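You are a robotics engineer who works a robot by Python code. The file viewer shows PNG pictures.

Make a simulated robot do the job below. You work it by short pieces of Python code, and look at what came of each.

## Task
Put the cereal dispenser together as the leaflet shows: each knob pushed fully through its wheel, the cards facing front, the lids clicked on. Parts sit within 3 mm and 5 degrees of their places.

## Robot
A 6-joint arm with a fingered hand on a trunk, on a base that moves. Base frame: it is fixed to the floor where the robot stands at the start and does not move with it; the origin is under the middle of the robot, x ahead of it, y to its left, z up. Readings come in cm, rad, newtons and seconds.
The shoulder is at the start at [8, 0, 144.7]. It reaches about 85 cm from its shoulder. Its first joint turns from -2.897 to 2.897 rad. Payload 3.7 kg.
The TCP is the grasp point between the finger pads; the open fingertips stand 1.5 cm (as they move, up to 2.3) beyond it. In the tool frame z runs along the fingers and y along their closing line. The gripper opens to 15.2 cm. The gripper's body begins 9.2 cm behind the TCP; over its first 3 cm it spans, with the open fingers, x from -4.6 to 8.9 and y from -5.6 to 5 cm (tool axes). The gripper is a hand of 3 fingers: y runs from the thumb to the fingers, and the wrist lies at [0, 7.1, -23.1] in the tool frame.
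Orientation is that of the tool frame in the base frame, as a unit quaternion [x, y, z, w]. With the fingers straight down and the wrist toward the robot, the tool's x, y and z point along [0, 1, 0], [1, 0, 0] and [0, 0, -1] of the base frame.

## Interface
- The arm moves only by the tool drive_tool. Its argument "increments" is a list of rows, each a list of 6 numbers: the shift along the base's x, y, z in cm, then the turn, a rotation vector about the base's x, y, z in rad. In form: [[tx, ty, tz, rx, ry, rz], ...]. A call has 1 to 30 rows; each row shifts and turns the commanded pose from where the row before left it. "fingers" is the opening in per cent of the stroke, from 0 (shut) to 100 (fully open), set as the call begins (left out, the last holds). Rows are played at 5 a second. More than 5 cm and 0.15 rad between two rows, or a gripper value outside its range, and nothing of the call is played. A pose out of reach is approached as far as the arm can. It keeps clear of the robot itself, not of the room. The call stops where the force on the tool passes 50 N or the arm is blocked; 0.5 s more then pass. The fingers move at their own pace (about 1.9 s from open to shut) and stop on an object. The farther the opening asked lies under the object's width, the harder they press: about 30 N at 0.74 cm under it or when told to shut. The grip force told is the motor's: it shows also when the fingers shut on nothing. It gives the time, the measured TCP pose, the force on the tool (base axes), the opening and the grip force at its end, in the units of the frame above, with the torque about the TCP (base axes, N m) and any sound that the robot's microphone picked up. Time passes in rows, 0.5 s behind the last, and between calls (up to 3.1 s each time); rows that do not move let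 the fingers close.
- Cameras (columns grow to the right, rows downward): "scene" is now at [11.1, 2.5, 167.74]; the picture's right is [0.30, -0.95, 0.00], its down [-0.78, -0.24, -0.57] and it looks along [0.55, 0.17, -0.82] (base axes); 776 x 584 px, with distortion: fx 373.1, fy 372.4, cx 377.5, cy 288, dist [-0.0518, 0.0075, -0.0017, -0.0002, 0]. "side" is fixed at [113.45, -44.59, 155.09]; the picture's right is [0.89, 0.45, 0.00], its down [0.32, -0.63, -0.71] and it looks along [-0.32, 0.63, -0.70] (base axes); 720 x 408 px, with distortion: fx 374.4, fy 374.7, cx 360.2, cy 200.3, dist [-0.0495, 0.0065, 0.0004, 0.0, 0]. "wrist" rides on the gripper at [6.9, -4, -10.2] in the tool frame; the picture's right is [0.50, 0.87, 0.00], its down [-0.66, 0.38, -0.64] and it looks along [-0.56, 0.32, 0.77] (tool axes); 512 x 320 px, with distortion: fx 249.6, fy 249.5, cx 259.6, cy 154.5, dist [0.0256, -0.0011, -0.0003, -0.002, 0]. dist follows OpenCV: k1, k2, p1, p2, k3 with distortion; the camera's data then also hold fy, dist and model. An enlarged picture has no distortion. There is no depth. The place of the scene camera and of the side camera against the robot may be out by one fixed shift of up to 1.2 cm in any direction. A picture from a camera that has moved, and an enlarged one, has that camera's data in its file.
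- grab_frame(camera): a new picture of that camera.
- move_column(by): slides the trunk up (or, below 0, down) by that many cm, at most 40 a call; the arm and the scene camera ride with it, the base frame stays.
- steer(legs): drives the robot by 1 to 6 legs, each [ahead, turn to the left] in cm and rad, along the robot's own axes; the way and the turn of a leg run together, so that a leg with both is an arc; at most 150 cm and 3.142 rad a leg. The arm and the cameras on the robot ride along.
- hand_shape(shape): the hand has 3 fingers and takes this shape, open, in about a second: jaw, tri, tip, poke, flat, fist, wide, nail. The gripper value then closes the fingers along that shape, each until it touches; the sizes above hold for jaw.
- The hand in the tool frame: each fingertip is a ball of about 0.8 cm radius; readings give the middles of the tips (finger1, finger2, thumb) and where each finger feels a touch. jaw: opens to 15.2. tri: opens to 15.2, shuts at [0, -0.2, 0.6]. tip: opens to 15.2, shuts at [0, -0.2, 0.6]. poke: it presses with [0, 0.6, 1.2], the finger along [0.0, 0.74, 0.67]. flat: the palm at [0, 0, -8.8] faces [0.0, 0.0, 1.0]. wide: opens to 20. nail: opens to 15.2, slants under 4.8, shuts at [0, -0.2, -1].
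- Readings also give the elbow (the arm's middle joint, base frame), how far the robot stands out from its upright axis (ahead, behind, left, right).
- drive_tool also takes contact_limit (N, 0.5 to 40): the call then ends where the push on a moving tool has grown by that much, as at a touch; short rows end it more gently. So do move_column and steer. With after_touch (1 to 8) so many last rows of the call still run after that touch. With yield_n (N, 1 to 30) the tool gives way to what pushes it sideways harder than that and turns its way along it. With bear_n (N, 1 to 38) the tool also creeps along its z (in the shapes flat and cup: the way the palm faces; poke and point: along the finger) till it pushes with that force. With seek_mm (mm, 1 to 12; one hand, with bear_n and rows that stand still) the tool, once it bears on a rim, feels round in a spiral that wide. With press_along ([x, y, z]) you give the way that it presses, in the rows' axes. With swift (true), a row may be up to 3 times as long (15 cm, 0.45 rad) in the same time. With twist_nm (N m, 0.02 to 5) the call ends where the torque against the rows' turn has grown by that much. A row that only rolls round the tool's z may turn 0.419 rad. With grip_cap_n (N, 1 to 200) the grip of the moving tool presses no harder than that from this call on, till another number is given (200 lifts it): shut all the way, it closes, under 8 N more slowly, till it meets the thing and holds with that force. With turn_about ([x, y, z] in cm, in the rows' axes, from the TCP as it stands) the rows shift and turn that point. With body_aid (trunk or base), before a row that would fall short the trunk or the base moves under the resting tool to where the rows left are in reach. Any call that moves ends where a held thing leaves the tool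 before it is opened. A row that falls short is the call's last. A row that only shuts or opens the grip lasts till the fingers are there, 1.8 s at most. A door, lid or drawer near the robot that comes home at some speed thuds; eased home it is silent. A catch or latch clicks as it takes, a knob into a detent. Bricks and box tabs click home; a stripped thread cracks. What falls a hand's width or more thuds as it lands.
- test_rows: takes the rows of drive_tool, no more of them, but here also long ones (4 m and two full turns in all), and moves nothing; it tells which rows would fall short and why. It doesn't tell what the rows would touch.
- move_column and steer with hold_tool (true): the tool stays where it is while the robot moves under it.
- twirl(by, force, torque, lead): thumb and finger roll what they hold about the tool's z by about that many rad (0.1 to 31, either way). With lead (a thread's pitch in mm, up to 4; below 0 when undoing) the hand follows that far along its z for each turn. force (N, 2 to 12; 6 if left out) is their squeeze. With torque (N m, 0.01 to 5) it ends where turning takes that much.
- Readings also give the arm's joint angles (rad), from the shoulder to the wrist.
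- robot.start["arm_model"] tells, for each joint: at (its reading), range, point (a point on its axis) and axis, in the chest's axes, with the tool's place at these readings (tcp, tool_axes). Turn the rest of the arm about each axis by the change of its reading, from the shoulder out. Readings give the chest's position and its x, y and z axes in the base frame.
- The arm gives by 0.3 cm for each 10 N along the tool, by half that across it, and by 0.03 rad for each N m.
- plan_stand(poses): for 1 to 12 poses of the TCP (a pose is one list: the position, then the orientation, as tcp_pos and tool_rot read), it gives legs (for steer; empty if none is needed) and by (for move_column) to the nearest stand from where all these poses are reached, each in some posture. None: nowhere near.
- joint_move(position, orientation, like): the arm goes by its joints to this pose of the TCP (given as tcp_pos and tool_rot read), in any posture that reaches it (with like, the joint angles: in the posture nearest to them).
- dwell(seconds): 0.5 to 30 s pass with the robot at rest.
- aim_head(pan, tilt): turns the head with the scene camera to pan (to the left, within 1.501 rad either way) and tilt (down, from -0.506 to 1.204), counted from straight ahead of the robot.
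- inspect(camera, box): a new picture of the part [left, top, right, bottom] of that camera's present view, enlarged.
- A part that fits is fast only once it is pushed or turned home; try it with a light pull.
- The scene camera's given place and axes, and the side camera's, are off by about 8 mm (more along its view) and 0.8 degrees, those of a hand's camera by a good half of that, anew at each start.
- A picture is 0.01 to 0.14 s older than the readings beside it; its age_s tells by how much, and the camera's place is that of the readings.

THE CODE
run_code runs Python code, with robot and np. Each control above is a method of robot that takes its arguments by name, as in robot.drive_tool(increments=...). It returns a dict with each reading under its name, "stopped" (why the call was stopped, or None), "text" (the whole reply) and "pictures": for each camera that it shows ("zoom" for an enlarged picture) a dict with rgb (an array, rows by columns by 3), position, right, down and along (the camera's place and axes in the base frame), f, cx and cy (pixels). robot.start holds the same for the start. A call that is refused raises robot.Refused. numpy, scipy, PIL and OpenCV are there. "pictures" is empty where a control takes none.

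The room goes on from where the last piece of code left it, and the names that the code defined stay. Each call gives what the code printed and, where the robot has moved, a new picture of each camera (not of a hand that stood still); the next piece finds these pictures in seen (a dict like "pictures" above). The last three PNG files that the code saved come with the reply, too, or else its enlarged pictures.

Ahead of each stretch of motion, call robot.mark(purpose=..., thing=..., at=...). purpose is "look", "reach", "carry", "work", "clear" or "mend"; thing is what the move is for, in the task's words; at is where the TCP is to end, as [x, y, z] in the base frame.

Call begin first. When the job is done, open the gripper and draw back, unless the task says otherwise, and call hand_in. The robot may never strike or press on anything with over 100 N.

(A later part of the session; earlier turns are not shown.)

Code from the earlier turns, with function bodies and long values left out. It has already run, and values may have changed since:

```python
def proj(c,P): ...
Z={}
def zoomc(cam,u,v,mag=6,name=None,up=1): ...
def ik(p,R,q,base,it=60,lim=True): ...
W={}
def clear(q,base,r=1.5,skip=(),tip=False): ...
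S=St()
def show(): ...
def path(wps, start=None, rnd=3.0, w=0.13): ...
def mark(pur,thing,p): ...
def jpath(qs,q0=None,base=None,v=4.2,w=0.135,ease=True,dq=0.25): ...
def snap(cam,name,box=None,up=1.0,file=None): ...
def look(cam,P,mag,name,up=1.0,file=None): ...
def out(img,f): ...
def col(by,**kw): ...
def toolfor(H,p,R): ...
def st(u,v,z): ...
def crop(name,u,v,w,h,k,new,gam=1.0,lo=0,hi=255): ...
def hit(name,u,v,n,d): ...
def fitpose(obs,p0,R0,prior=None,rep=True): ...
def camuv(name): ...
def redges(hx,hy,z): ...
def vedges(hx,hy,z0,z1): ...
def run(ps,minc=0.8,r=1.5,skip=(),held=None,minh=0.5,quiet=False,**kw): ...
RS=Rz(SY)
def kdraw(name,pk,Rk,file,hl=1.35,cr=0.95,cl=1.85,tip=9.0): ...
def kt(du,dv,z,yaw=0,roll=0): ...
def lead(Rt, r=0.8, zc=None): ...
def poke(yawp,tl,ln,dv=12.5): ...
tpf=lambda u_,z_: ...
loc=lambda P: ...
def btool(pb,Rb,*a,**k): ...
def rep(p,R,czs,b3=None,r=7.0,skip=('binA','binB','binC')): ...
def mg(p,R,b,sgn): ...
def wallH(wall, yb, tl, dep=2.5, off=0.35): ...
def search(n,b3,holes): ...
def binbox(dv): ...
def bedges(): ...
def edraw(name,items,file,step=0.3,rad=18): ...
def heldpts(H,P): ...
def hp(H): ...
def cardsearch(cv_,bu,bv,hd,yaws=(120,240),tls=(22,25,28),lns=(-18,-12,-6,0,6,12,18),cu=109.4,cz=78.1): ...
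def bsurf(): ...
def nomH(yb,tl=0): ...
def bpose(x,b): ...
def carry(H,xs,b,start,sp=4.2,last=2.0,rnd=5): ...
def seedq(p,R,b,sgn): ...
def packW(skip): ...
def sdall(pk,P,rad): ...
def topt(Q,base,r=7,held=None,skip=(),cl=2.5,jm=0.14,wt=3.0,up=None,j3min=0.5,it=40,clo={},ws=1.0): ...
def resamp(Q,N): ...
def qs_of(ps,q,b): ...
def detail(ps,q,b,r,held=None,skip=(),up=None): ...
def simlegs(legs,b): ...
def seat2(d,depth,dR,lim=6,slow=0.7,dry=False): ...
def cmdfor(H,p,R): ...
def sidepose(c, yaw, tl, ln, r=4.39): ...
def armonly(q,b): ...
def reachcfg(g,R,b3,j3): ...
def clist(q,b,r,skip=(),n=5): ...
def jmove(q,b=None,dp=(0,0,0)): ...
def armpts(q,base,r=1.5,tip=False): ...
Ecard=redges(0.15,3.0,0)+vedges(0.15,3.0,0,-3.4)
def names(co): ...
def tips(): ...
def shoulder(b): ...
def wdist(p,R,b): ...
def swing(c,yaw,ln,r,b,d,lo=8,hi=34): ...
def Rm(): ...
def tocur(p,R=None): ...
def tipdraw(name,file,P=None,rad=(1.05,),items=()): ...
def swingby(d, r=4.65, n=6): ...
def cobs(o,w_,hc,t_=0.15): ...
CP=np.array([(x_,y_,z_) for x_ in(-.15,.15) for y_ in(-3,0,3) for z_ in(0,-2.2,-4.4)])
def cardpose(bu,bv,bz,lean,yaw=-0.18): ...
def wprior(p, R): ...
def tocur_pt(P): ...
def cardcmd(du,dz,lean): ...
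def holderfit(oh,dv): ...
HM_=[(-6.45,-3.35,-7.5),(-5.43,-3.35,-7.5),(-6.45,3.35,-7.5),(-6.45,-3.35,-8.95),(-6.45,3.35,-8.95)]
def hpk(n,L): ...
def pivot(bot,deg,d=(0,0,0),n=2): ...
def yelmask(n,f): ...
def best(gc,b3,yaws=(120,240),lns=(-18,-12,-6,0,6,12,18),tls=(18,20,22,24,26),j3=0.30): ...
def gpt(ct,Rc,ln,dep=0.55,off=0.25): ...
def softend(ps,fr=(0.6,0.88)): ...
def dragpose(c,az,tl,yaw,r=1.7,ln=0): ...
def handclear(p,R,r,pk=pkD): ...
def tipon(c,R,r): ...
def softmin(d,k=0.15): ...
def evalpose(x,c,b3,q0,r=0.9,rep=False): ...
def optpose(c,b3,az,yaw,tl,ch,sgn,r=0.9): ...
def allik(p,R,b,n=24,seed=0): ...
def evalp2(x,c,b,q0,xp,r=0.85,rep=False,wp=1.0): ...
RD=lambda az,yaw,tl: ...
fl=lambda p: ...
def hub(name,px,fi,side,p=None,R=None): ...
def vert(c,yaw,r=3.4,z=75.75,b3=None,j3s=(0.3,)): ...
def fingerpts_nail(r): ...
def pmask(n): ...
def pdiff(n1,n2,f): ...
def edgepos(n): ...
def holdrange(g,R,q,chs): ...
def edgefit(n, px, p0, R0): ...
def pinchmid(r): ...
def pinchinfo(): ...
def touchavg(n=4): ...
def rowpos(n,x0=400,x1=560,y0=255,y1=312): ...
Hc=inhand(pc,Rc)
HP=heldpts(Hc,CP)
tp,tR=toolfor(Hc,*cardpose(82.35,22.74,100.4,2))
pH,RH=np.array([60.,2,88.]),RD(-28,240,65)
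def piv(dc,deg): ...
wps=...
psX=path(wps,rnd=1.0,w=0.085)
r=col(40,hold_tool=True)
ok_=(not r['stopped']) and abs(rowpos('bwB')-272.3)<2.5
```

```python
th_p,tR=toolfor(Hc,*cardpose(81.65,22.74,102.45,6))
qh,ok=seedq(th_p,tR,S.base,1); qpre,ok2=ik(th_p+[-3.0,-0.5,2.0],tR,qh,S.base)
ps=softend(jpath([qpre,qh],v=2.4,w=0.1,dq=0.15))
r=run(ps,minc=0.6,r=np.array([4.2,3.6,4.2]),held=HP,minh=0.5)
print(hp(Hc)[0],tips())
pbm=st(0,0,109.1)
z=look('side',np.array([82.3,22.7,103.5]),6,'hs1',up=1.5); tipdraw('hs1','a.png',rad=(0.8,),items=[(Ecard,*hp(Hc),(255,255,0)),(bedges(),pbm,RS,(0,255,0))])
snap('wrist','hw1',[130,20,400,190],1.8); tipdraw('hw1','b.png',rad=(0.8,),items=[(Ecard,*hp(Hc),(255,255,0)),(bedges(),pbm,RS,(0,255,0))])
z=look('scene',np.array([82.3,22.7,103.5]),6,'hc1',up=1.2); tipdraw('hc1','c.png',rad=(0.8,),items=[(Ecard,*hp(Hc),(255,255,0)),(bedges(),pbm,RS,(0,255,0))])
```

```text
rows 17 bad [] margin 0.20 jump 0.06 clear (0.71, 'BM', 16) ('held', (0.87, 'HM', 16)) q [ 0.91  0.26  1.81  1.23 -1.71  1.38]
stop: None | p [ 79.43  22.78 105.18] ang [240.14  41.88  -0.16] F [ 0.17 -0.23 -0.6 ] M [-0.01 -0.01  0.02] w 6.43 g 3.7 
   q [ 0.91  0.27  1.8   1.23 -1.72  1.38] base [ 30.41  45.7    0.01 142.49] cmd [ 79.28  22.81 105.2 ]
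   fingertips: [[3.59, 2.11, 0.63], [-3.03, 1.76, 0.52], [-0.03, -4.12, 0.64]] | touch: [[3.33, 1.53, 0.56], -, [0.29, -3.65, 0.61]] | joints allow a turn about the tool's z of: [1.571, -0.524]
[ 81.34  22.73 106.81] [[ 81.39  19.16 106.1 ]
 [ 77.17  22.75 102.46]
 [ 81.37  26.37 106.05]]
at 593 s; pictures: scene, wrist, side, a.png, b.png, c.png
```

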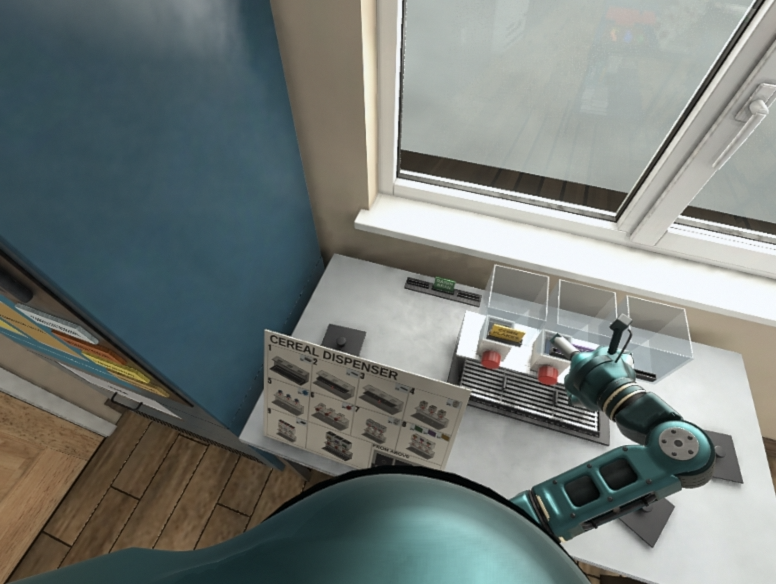

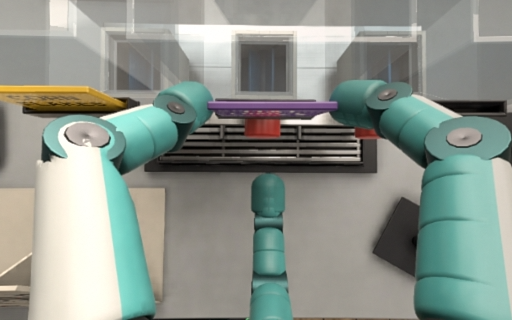

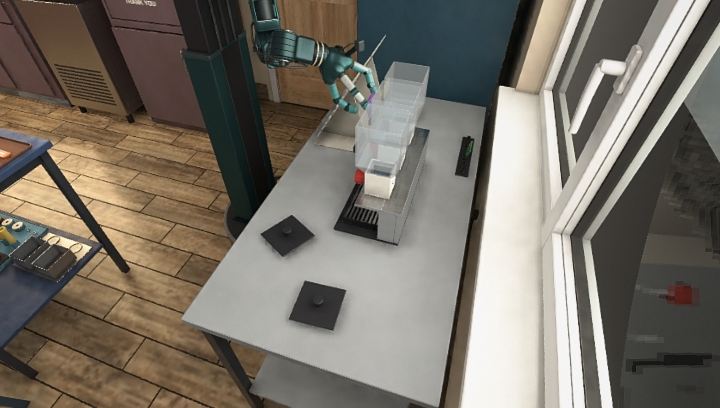

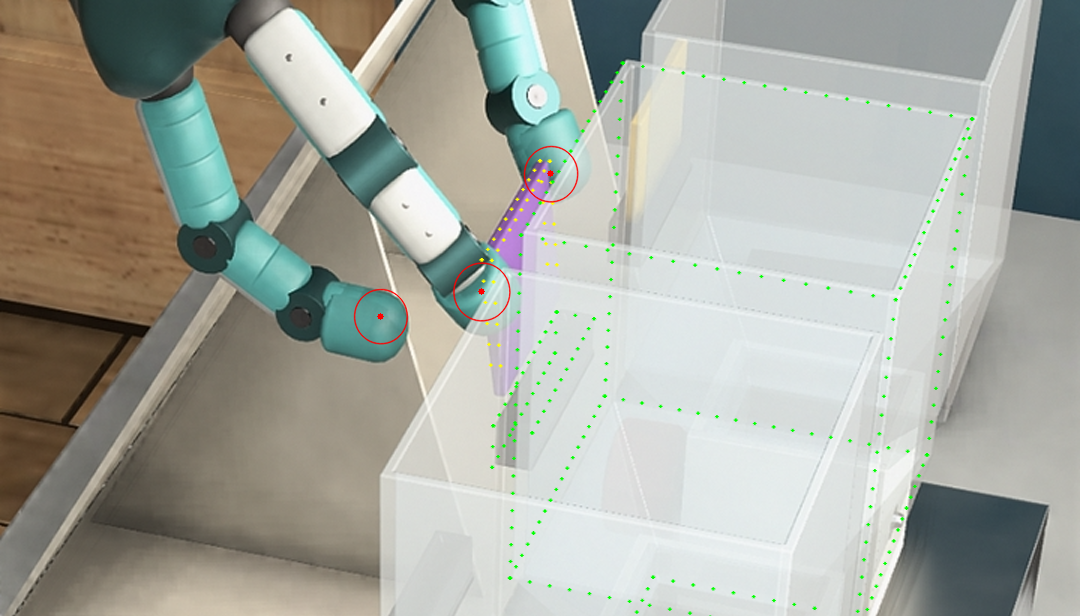

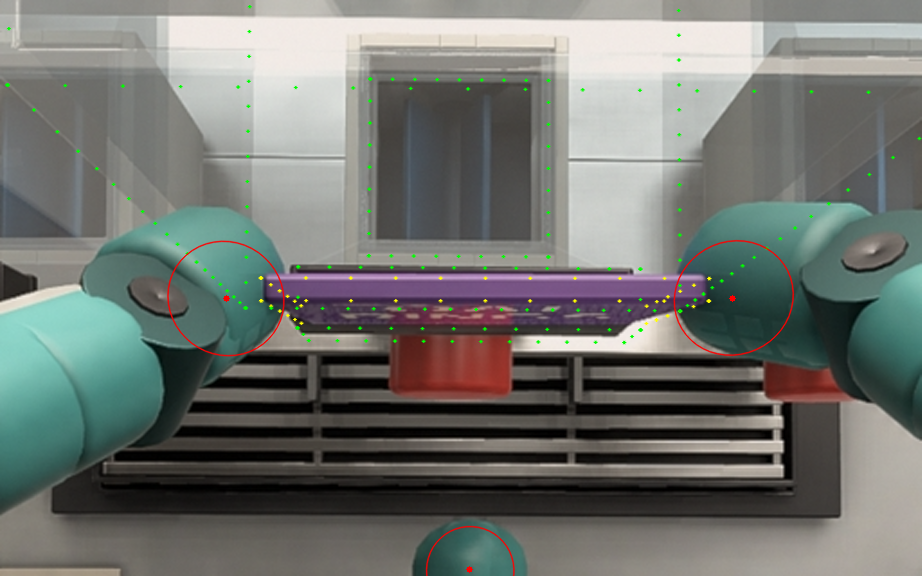

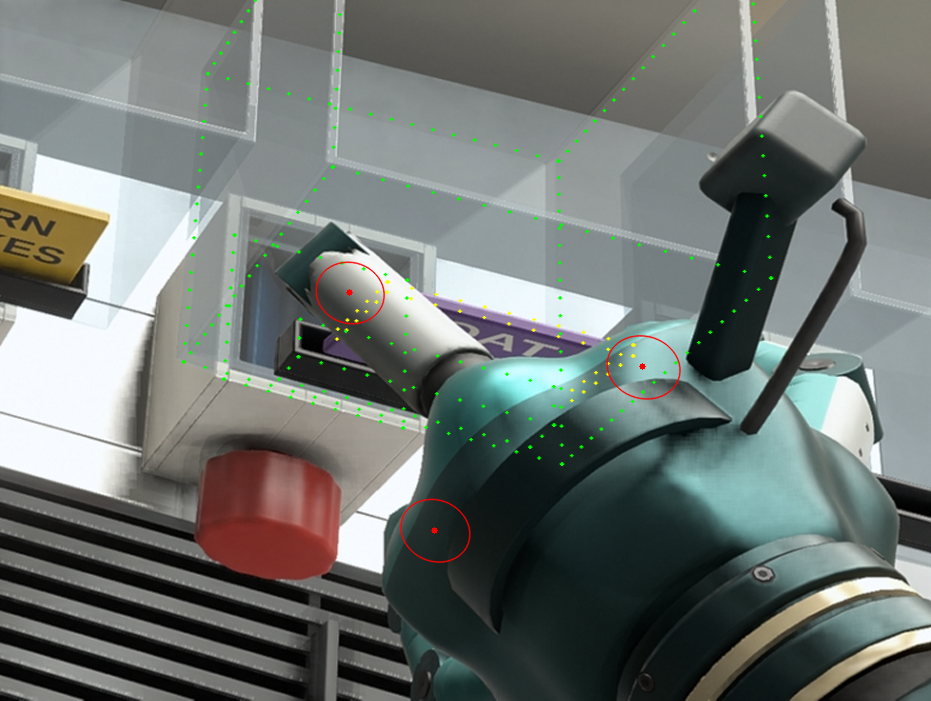

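```python
import inspect as _i
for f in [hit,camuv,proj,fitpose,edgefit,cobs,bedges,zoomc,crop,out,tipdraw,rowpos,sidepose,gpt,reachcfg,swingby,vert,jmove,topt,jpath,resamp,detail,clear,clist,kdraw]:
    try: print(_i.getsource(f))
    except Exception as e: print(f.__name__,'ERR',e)
print('HM_',HM_); print('Ecard',Ecard); print('CP',CP.shape)
print([k for k in Z.keys()][-40:])
print(Hc)
show()
```

```text
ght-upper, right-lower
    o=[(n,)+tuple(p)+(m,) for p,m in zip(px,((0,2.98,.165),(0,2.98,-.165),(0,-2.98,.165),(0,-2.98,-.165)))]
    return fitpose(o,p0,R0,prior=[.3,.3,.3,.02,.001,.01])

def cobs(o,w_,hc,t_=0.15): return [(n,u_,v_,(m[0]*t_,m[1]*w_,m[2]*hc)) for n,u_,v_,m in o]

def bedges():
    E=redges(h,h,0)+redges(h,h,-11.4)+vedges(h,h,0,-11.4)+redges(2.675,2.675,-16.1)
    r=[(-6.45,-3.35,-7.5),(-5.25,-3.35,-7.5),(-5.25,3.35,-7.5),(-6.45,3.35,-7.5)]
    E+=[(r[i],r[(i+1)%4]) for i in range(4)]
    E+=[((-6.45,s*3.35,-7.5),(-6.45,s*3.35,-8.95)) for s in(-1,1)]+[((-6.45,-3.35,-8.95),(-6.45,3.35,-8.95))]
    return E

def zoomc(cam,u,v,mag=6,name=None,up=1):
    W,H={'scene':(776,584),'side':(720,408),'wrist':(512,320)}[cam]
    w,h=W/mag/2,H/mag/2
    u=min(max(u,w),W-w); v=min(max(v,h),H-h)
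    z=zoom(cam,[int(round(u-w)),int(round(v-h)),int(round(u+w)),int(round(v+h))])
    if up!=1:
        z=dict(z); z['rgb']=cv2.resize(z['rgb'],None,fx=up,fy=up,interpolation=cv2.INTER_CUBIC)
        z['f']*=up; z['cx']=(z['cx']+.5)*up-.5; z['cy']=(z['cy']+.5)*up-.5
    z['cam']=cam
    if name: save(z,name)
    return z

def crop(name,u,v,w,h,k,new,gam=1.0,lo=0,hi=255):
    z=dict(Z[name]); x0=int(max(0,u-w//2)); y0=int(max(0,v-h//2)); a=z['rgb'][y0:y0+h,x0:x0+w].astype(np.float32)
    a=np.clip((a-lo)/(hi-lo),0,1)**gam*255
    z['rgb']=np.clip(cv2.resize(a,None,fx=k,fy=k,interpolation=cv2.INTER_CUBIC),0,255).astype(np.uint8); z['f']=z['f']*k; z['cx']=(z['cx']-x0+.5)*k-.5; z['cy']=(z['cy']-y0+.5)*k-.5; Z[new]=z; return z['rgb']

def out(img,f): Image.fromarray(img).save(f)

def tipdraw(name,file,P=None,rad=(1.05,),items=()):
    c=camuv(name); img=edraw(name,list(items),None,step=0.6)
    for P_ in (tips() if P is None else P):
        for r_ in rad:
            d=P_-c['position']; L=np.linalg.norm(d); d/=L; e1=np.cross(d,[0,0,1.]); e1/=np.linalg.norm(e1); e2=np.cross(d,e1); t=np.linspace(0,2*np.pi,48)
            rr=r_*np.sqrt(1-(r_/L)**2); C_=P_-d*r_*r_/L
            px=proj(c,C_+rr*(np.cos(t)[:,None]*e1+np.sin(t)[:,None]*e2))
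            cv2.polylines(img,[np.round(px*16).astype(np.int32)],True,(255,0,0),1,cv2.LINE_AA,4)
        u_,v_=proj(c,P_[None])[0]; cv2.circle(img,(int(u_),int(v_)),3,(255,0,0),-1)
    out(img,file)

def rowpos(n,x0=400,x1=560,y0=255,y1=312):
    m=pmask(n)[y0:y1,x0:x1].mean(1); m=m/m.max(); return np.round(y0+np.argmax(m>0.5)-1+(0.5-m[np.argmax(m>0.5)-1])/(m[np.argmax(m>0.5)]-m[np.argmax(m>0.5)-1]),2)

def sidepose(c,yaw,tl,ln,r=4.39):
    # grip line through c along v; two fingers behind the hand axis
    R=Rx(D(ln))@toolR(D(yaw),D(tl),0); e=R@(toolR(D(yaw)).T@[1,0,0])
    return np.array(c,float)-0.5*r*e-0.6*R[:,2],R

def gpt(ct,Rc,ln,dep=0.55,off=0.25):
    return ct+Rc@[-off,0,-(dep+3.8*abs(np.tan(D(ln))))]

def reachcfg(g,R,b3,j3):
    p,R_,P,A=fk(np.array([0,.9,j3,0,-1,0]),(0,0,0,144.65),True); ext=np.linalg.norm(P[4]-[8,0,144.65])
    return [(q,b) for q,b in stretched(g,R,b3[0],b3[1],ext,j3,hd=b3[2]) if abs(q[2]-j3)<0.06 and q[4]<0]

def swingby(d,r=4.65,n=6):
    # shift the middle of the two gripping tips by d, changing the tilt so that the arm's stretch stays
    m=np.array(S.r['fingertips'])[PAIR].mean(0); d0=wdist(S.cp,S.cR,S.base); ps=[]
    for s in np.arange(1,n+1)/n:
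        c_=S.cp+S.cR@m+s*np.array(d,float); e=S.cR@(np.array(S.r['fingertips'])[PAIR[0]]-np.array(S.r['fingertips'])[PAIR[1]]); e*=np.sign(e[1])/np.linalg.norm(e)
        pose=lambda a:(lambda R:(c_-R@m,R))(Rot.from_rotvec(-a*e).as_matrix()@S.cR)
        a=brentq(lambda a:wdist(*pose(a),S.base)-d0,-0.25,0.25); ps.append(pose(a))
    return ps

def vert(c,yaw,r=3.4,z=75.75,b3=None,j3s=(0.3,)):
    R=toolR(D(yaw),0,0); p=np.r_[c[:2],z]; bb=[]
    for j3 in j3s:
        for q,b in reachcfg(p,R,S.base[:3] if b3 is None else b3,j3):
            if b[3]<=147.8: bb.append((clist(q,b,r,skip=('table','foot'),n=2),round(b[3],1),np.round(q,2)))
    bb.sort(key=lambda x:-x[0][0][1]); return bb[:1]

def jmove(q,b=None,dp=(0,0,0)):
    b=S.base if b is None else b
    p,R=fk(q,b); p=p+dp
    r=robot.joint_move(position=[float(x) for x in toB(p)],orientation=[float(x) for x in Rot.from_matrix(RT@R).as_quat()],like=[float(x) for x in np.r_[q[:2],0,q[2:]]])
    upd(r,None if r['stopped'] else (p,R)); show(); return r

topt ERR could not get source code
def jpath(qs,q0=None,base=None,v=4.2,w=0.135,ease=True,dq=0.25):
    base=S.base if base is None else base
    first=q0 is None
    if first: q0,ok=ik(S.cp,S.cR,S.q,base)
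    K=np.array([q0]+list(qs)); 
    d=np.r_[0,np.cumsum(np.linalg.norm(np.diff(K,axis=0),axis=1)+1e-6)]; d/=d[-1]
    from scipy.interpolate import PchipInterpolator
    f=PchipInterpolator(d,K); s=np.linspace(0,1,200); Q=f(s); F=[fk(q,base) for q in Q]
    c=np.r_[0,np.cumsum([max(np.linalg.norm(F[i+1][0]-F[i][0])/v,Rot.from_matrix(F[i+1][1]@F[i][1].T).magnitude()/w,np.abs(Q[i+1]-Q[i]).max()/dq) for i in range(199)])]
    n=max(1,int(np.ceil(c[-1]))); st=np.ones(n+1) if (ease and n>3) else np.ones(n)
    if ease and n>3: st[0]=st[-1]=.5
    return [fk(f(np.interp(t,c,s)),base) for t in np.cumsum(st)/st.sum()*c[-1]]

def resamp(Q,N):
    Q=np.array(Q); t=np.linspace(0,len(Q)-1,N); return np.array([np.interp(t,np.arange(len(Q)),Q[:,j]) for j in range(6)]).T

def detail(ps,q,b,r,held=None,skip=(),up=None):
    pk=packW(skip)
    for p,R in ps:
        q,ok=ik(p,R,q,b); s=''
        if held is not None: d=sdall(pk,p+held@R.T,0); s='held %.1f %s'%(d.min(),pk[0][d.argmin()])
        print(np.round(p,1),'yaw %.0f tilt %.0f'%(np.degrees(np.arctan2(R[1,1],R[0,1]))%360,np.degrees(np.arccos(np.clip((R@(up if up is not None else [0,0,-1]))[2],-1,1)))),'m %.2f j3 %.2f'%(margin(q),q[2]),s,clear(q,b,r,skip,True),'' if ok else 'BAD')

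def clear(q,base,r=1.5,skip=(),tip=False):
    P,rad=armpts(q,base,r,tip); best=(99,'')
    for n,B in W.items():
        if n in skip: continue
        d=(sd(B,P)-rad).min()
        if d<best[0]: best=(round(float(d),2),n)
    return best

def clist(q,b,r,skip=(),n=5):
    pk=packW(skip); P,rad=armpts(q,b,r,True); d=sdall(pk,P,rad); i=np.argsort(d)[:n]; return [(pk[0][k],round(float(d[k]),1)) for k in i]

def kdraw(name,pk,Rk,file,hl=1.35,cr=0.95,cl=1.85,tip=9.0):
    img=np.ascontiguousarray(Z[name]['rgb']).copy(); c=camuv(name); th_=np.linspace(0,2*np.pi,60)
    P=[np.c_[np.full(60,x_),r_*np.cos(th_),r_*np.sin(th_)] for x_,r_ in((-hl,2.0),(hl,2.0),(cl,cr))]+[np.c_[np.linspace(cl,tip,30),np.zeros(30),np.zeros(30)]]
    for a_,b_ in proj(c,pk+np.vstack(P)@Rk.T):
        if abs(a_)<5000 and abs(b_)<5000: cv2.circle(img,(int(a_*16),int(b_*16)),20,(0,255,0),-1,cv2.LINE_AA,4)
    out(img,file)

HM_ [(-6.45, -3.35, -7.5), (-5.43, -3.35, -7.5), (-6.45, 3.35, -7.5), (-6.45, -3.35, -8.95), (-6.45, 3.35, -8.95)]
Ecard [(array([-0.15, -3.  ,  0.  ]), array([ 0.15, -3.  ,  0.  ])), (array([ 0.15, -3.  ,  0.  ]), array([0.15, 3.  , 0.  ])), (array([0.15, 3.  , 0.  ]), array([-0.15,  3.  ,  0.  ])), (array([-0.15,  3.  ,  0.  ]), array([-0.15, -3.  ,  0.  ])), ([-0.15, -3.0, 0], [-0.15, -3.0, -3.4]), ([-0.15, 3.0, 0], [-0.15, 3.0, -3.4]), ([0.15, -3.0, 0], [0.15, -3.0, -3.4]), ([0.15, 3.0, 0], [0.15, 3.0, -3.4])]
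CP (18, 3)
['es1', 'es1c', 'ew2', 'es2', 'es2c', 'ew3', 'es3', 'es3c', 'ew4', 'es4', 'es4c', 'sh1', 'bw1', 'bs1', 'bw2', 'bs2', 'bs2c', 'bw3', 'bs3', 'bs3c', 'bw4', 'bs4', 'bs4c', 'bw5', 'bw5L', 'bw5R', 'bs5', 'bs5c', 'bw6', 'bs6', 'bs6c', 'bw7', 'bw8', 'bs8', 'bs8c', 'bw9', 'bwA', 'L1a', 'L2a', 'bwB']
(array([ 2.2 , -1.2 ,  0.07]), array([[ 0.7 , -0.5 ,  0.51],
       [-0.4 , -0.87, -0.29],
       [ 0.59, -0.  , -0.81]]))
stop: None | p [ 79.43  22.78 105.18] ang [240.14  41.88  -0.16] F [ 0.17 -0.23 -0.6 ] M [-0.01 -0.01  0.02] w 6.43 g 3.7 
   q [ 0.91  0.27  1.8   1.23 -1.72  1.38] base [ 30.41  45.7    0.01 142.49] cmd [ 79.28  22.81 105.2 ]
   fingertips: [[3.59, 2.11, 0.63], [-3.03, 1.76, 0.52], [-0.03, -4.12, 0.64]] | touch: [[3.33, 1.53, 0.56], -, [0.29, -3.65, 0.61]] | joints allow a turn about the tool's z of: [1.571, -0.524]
at 593 s; pictures: none, as the robot has not moved
```

```python
pc,Rcd=hp(Hc); print(pc,Rcd)
pbm=st(0,0,109.1)
Ecd=[(np.array(a,float)+[0,0,0],np.array(b,float)) for a,b in redges(0.15,3,0)+redges(0.15,3,-4.4)+vedges(0.15,3,0,-4.4)]
look('side',(82,22.7,102.5),6,'hs2',up=1.5); edraw('hs2',[(bedges(),pbm,RS,(0,255,0)),(Ecd,pc,Rcd,(255,0,0))],'a.png',rad=12)
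snap('wrist','hw2',None,2.0); edraw('hw2',[(bedges(),pbm,RS,(0,255,0)),(Ecd,pc,Rcd,(255,0,0))],'b.png',rad=12)
look('scene',(82,22.7,102.5),6,'hc2',up=1.5); edraw('hc2',[(bedges(),pbm,RS,(0,255,0)),(Ecd,pc,Rcd,(255,0,0))],'c.png',rad=12)
```

```text
[ 81.34  22.73 106.81] [[ 0.99 -0.   -0.1 ]
 [ 0.    1.   -0.  ]
 [ 0.1  -0.    0.99]]
at 593 s; pictures: a.png, b.png, c.png
```

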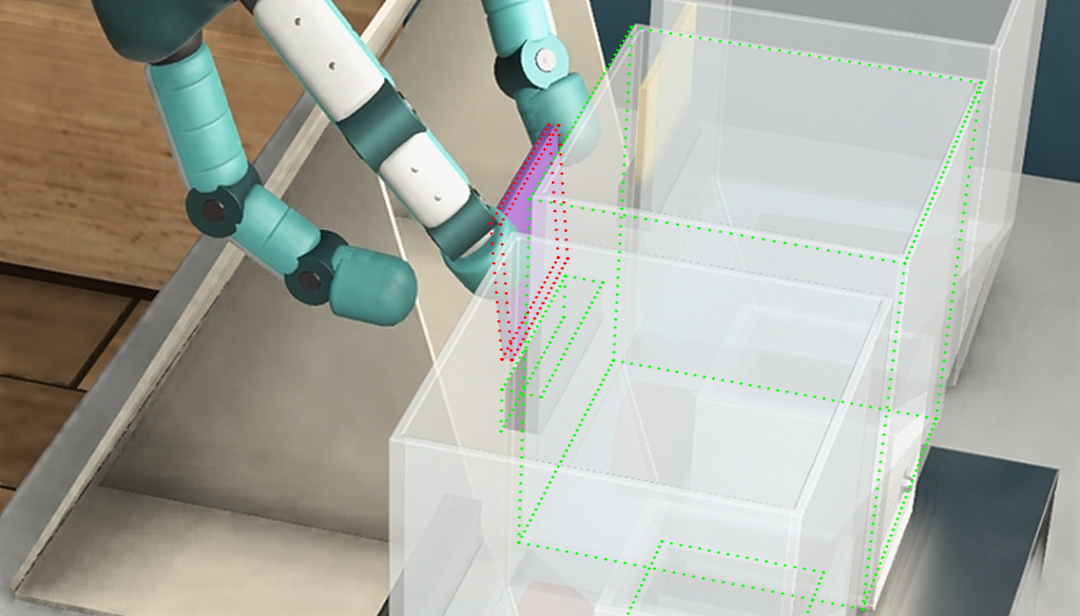

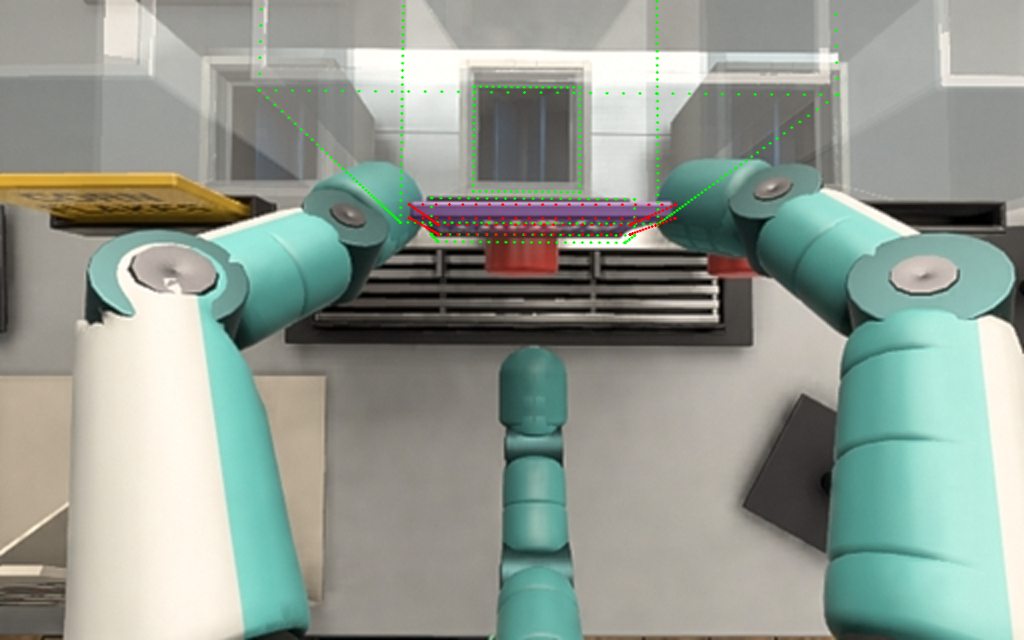

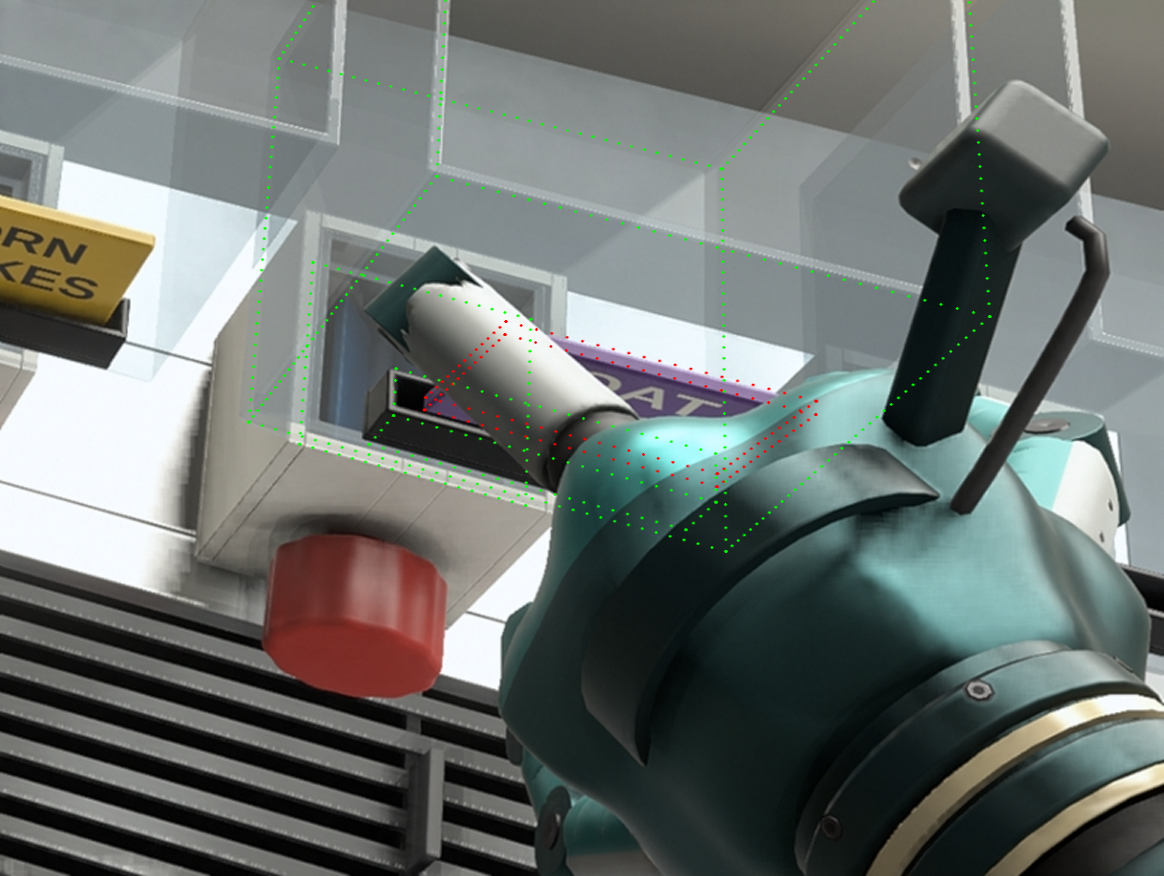

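```python
snap('wrist','hw3',[190,80,280,136],1.8); edraw('hw3',[(bedges(),pbm,RS,(0,255,0)),(Ecd,pc,Rcd,(255,0,0))],'a.png',rad=14)
snap('wrist','hw4',[265,80,355,136],1.8); edraw('hw4',[(bedges(),pbm,RS,(0,255,0)),(Ecd,pc,Rcd,(255,0,0))],'b.png',rad=14)
crop('hc2',440,420,240,180,4,'hc2c',gam=0.7); edraw('hc2c',[(bedges(),pbm,RS,(0,255,0)),(Ecd,pc,Rcd,(255,0,0))],'c.png',rad=24)
print(camuv('hw3')['position'])
```

```text
[ 78.71  23.38 118.1 ]
at 593 s; pictures: a.png, b.png, c.png
```

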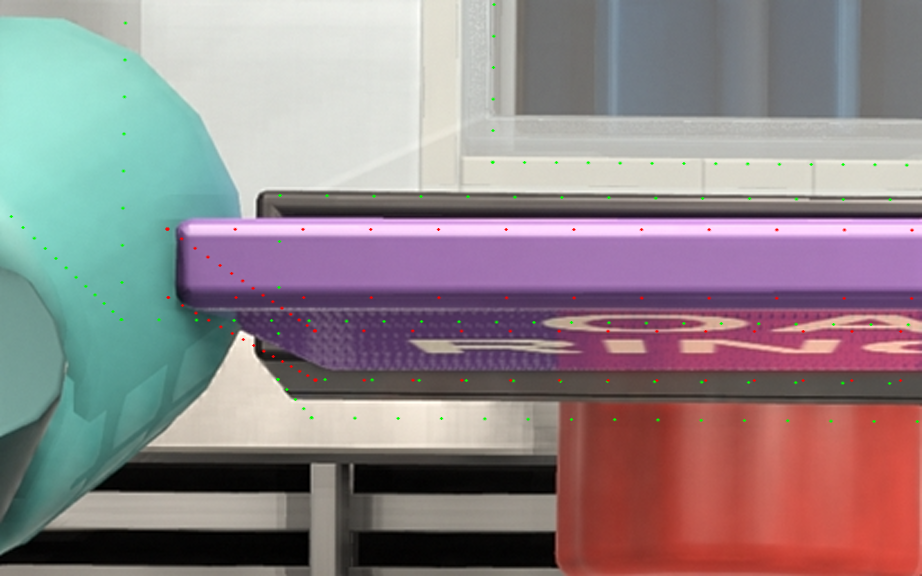

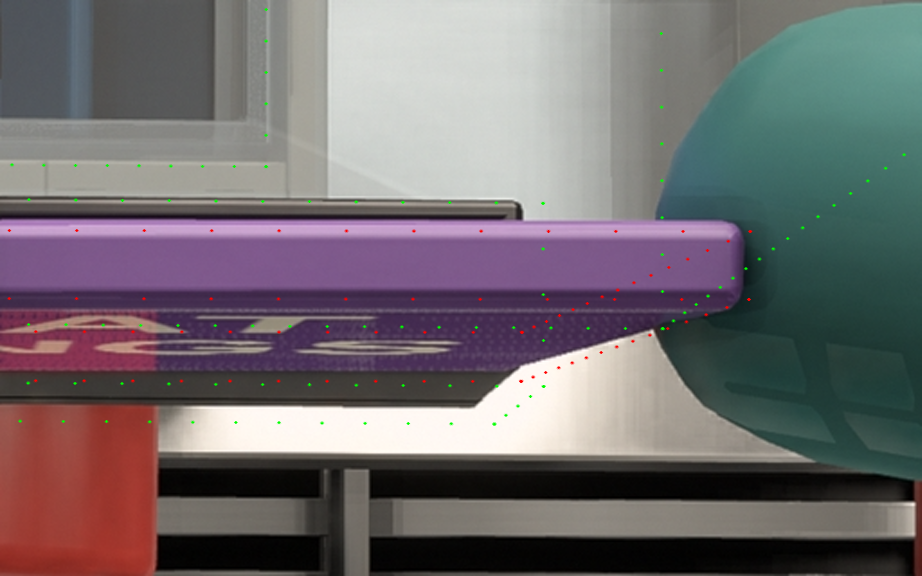

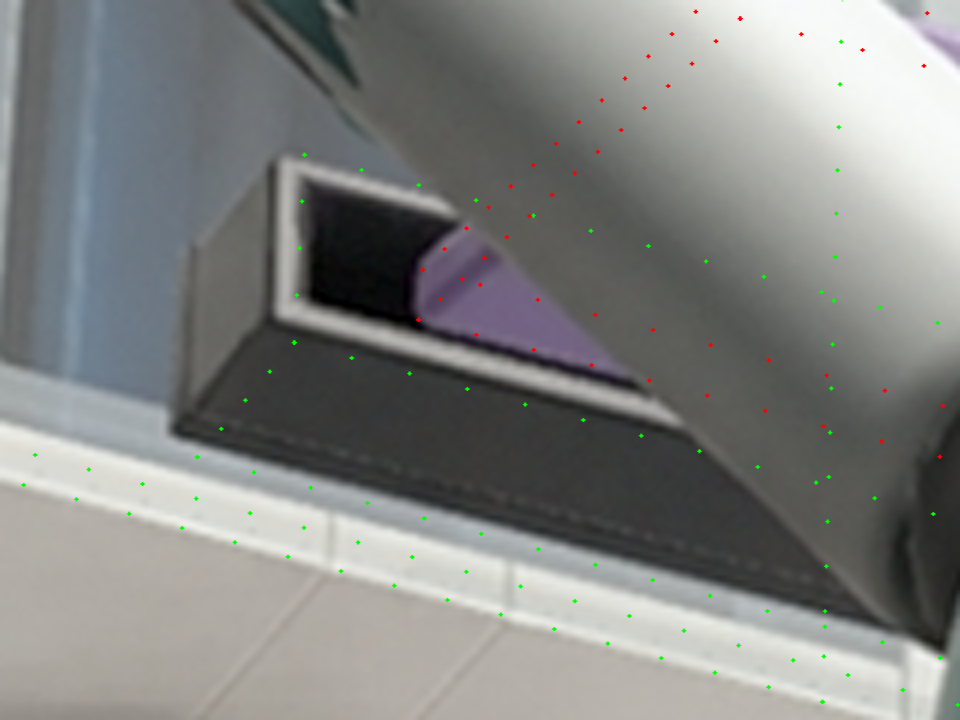

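```python
oh=[('hw3',257,190,(-5.43,3.35,-7.5)),('hw3',254,350,(-6.45,3.35,-7.5)),('hw3',291,399,(-6.45,3.35,-8.95)),
    ('hw4',522,200,(-5.43,-3.35,-7.5)),('hw4',475,408,(-6.45,-3.35,-8.95))]
hs,Rh=holderfit(oh,0); print(hs)
oh2=oh+[('hc2c',277,153,(-5.43,3.35,-7.5)),('hc2c',272,318,(-6.45,3.35,-7.5)),('hc2c',170,434,(-6.45,3.35,-8.95))]
hs2,Rh2=holderfit(oh2,0); print(hs2)
# card: top face corners and front-bottom corners
oc=[('hw3',177,220,(0.17,3,0)),('hw3',177,306,(-0.17,3,0)),('hw4',744,221,(0.17,-3,0)),('hw4',744,308,(-0.17,-3,0)),('hw3',325,369,(-0.17,3,-4.4)),('hw4',521,368,(-0.17,-3,-4.4))]
pcf,Rcf=fitpose(oc,pc,Rcd,prior=[.3,.3,.3,.02,.05,.02]); print(pcf+Rcf@[0,0,-4.4])
print(tips())
```

```text
fit [ 88.43  22.85 109.12] rpy [-0.03  0.21 -0.31] res [3.6 0.4 7.4 3.6 7.9]
[ 82.46  22.88 101.65]
fit [ 88.41  22.89 109.08] rpy [-0.04  0.24  0.03] res [11.1  7.6  0.9  5.1  6.9  0.5  6.   6.1]
[ 82.44  22.88 101.6 ]
fit [ 81.37  22.71 106.68] rpy [-0.28 -6.98  0.24] res [5.5 3.9 3.9 6.8 1.1 1. ]
[ 81.91  22.69 102.31]
[[ 81.39  19.16 106.1 ]
 [ 77.17  22.75 102.46]
 [ 81.37  26.37 106.05]]
at 593 s; pictures: none, as the robot has not moved
```

```python
hsM=np.array([82.45,22.88,101.62])
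mark('carry','OAT RINGS card',S.p+[0.6,0.17,-1.9])
p0=S.cp.copy(); R0=S.cR.copy()
ps=[(p0+np.array(d),R0) for d in ([0.15,0.04,-0.05],[0.38,0.11,-0.17],[0.54,0.16,-0.38],[0.58,0.17,-0.62],[0.58,0.17,-0.8])]
r=run(ps,minc=-1,r=4.2,skip=('BM','HM','BL','BR','HL','HR','cy'),contact_limit=3)
def views(k):
    pc,Rcd=hp(Hc); it=[(bedges(),pbm,RS,(0,255,0)),(Ecd,pc,Rcd,(255,0,0))]
    look('side',pc-[0,0,2.5],6,'s'+k,up=1.5); edraw('s'+k,it,'a.png',rad=12)
    snap('wrist','w'+k,[180,60,370,150],1.0); out(Z['w'+k]['rgb'],'b.png')
    look('scene',pc-[0,0,3],6,'c'+k,up=1.5); out(Z['c'+k]['rgb'],'c.png')
pbm=np.array([88.41,22.88,109.08])
views('i1')
```

```text
rows 5 bad [] margin 0.30 jump 0.01 clear (9.36, 'Km', 4)  q [ 0.89  0.26  1.78  1.22 -1.69  1.36]
stop: None | p [ 80.01  22.87 104.34] ang [239.62  42.01  -0.47] F [-0.33 -0.15 -0.7 ] M [ 0.03 -0.01  0.04] w 6.43 g 4.3 
   q [ 0.89  0.26  1.78  1.22 -1.69  1.36] base [ 30.41  45.7    0.01 142.46] cmd [ 79.86  22.98 104.4 ]
   fingertips: [[3.59, 2.11, 0.63], [-3.03, 1.76, 0.52], [-0.03, -4.12, 0.64]] | touch: [[3.31, 1.66, 0.63], -, [0.25, -3.68, 0.71]] | joints allow a turn about the tool's z of: [1.571, -0.524]
at 594 s; pictures: scene, wrist, side, a.png, b.png, c.png
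```

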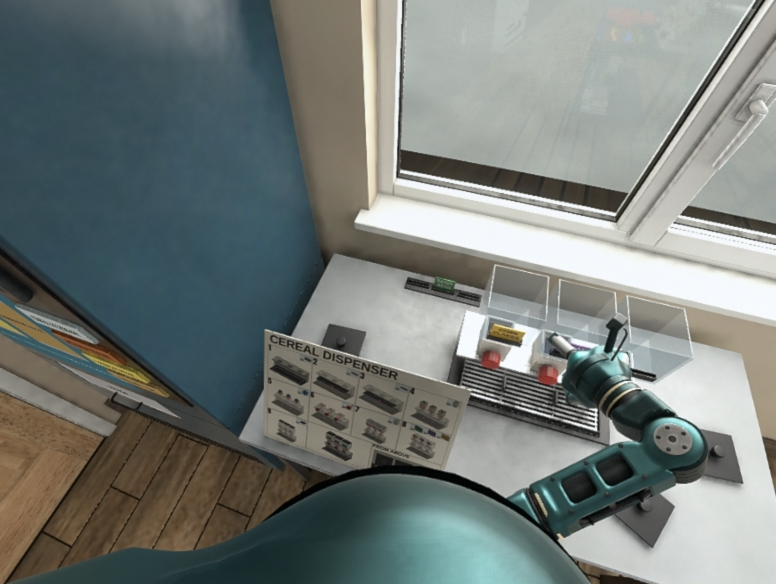

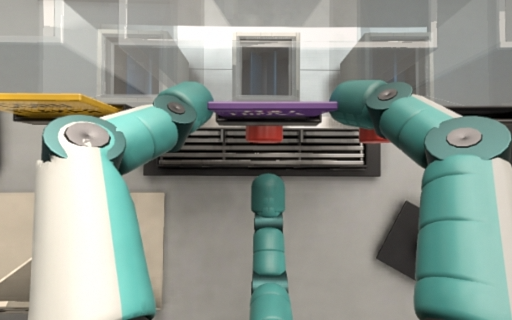

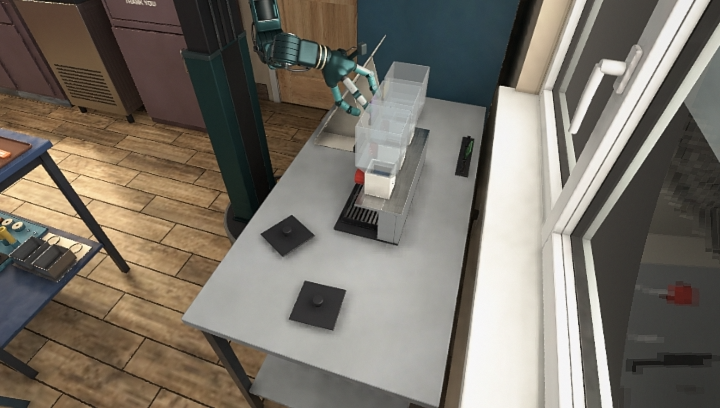

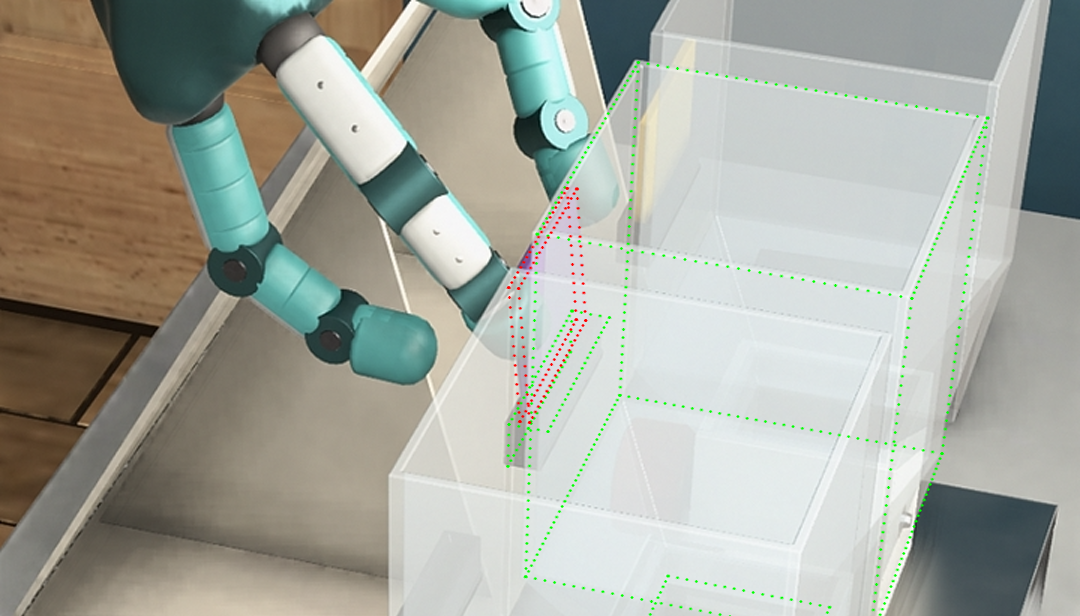

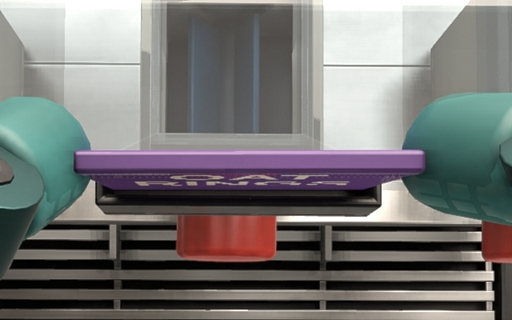

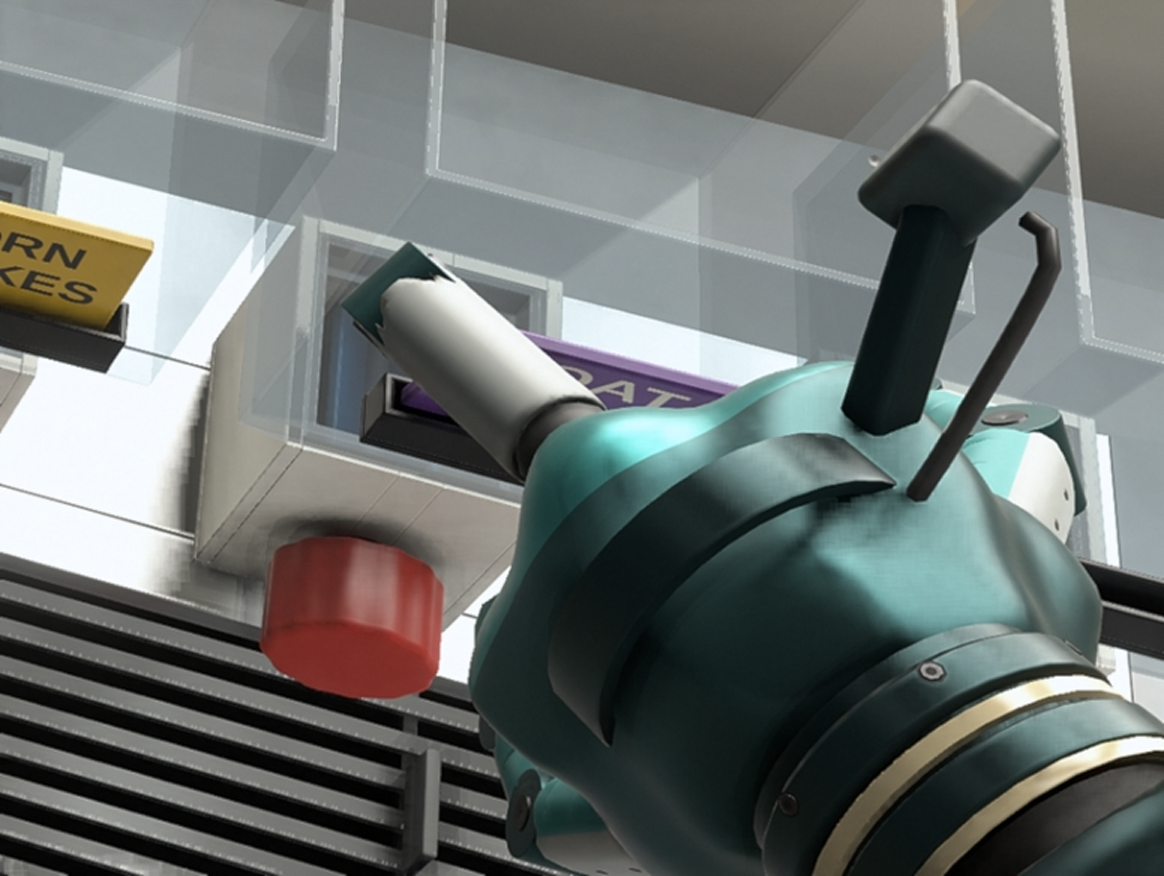

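```python
snap('wrist','hw3',[190,85,280,141],1.8); out(crop('hw3',461,288,922,576,1,'t',gam=0.6),'a.png')
snap('wrist','hw4',[265,85,355,141],1.8); out(crop('hw4',461,288,922,576,1,'t',gam=0.6),'b.png')
out(crop('ci1',440,420,240,180,4,'t',gam=0.6),'c.png')
```

```text
at 594 s; pictures: a.png, b.png, c.png
```

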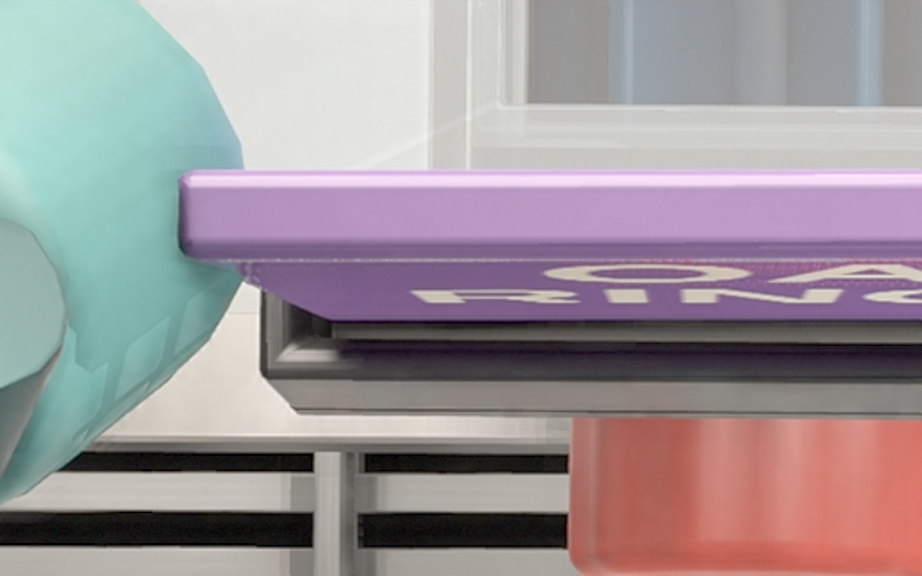

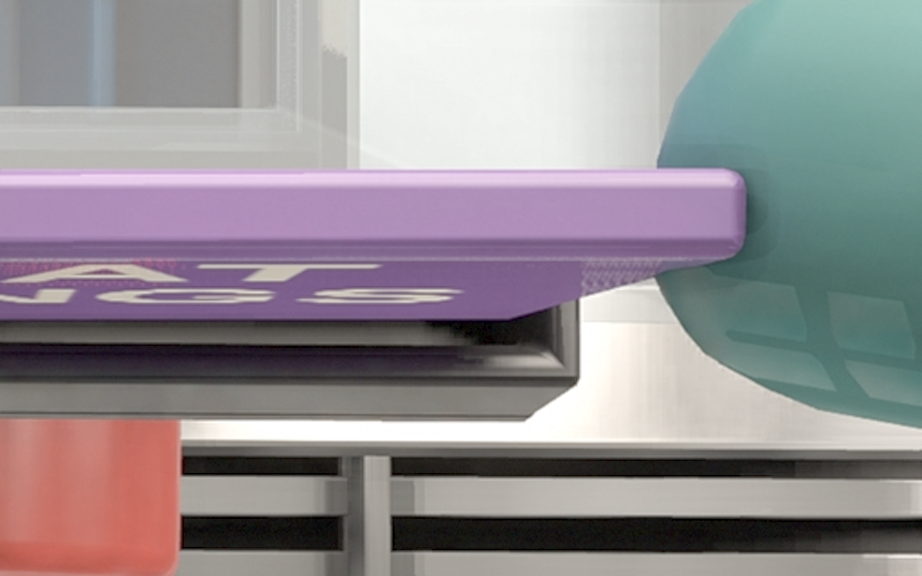

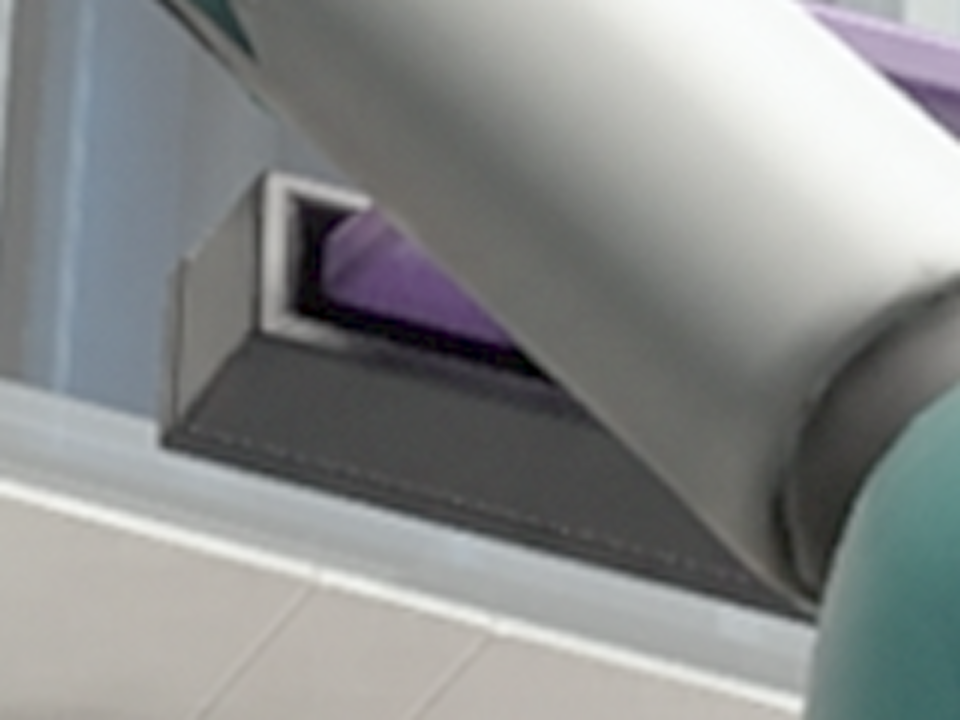

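```python
p0=S.cp.copy(); R0=S.cR.copy()
ps=[(p0+np.array([0.03*s,0,-1.12*s]),R0) for s in (0.15,0.35,0.55,0.72,0.87,1.0)]
r=run(ps,minc=-1,r=4.2,skip=('BM','HM','BL','BR','HL','HR','cy'),contact_limit=3)
views('i2'); print(hp(Hc)[0],tips())
```

```text
rows 6 bad [] margin 0.32 jump 0.01 clear (8.37, 'Km', 5)  q [ 0.89  0.25  1.75  1.22 -1.68  1.32]
stop: None | p [ 79.94  22.93 103.27] ang [239.66  42.06  -0.48] F [-0.97  0.26 -0.1 ] M [ 0.02 -0.02  0.05] w 6.43 g 4.3 
   q [ 0.89  0.25  1.75  1.22 -1.68  1.32] base [ 30.41  45.7    0.01 142.45] cmd [ 79.89  22.98 103.28]
   fingertips: [[3.59, 2.11, 0.63], [-3.03, 1.76, 0.52], [-0.03, -4.12, 0.64]] | touch: [[3.3, 1.6, 0.63], -, [0.34, -3.73, 0.81]] | joints allow a turn about the tool's z of: [1.571, -0.524]
[ 81.84  22.86 104.9 ] [[ 81.87  19.3  104.2 ]
 [ 77.68  22.92 100.54]
 [ 81.89  26.51 104.15]]
at 596 s; pictures: scene, wrist, side, a.png, b.png, c.png
```

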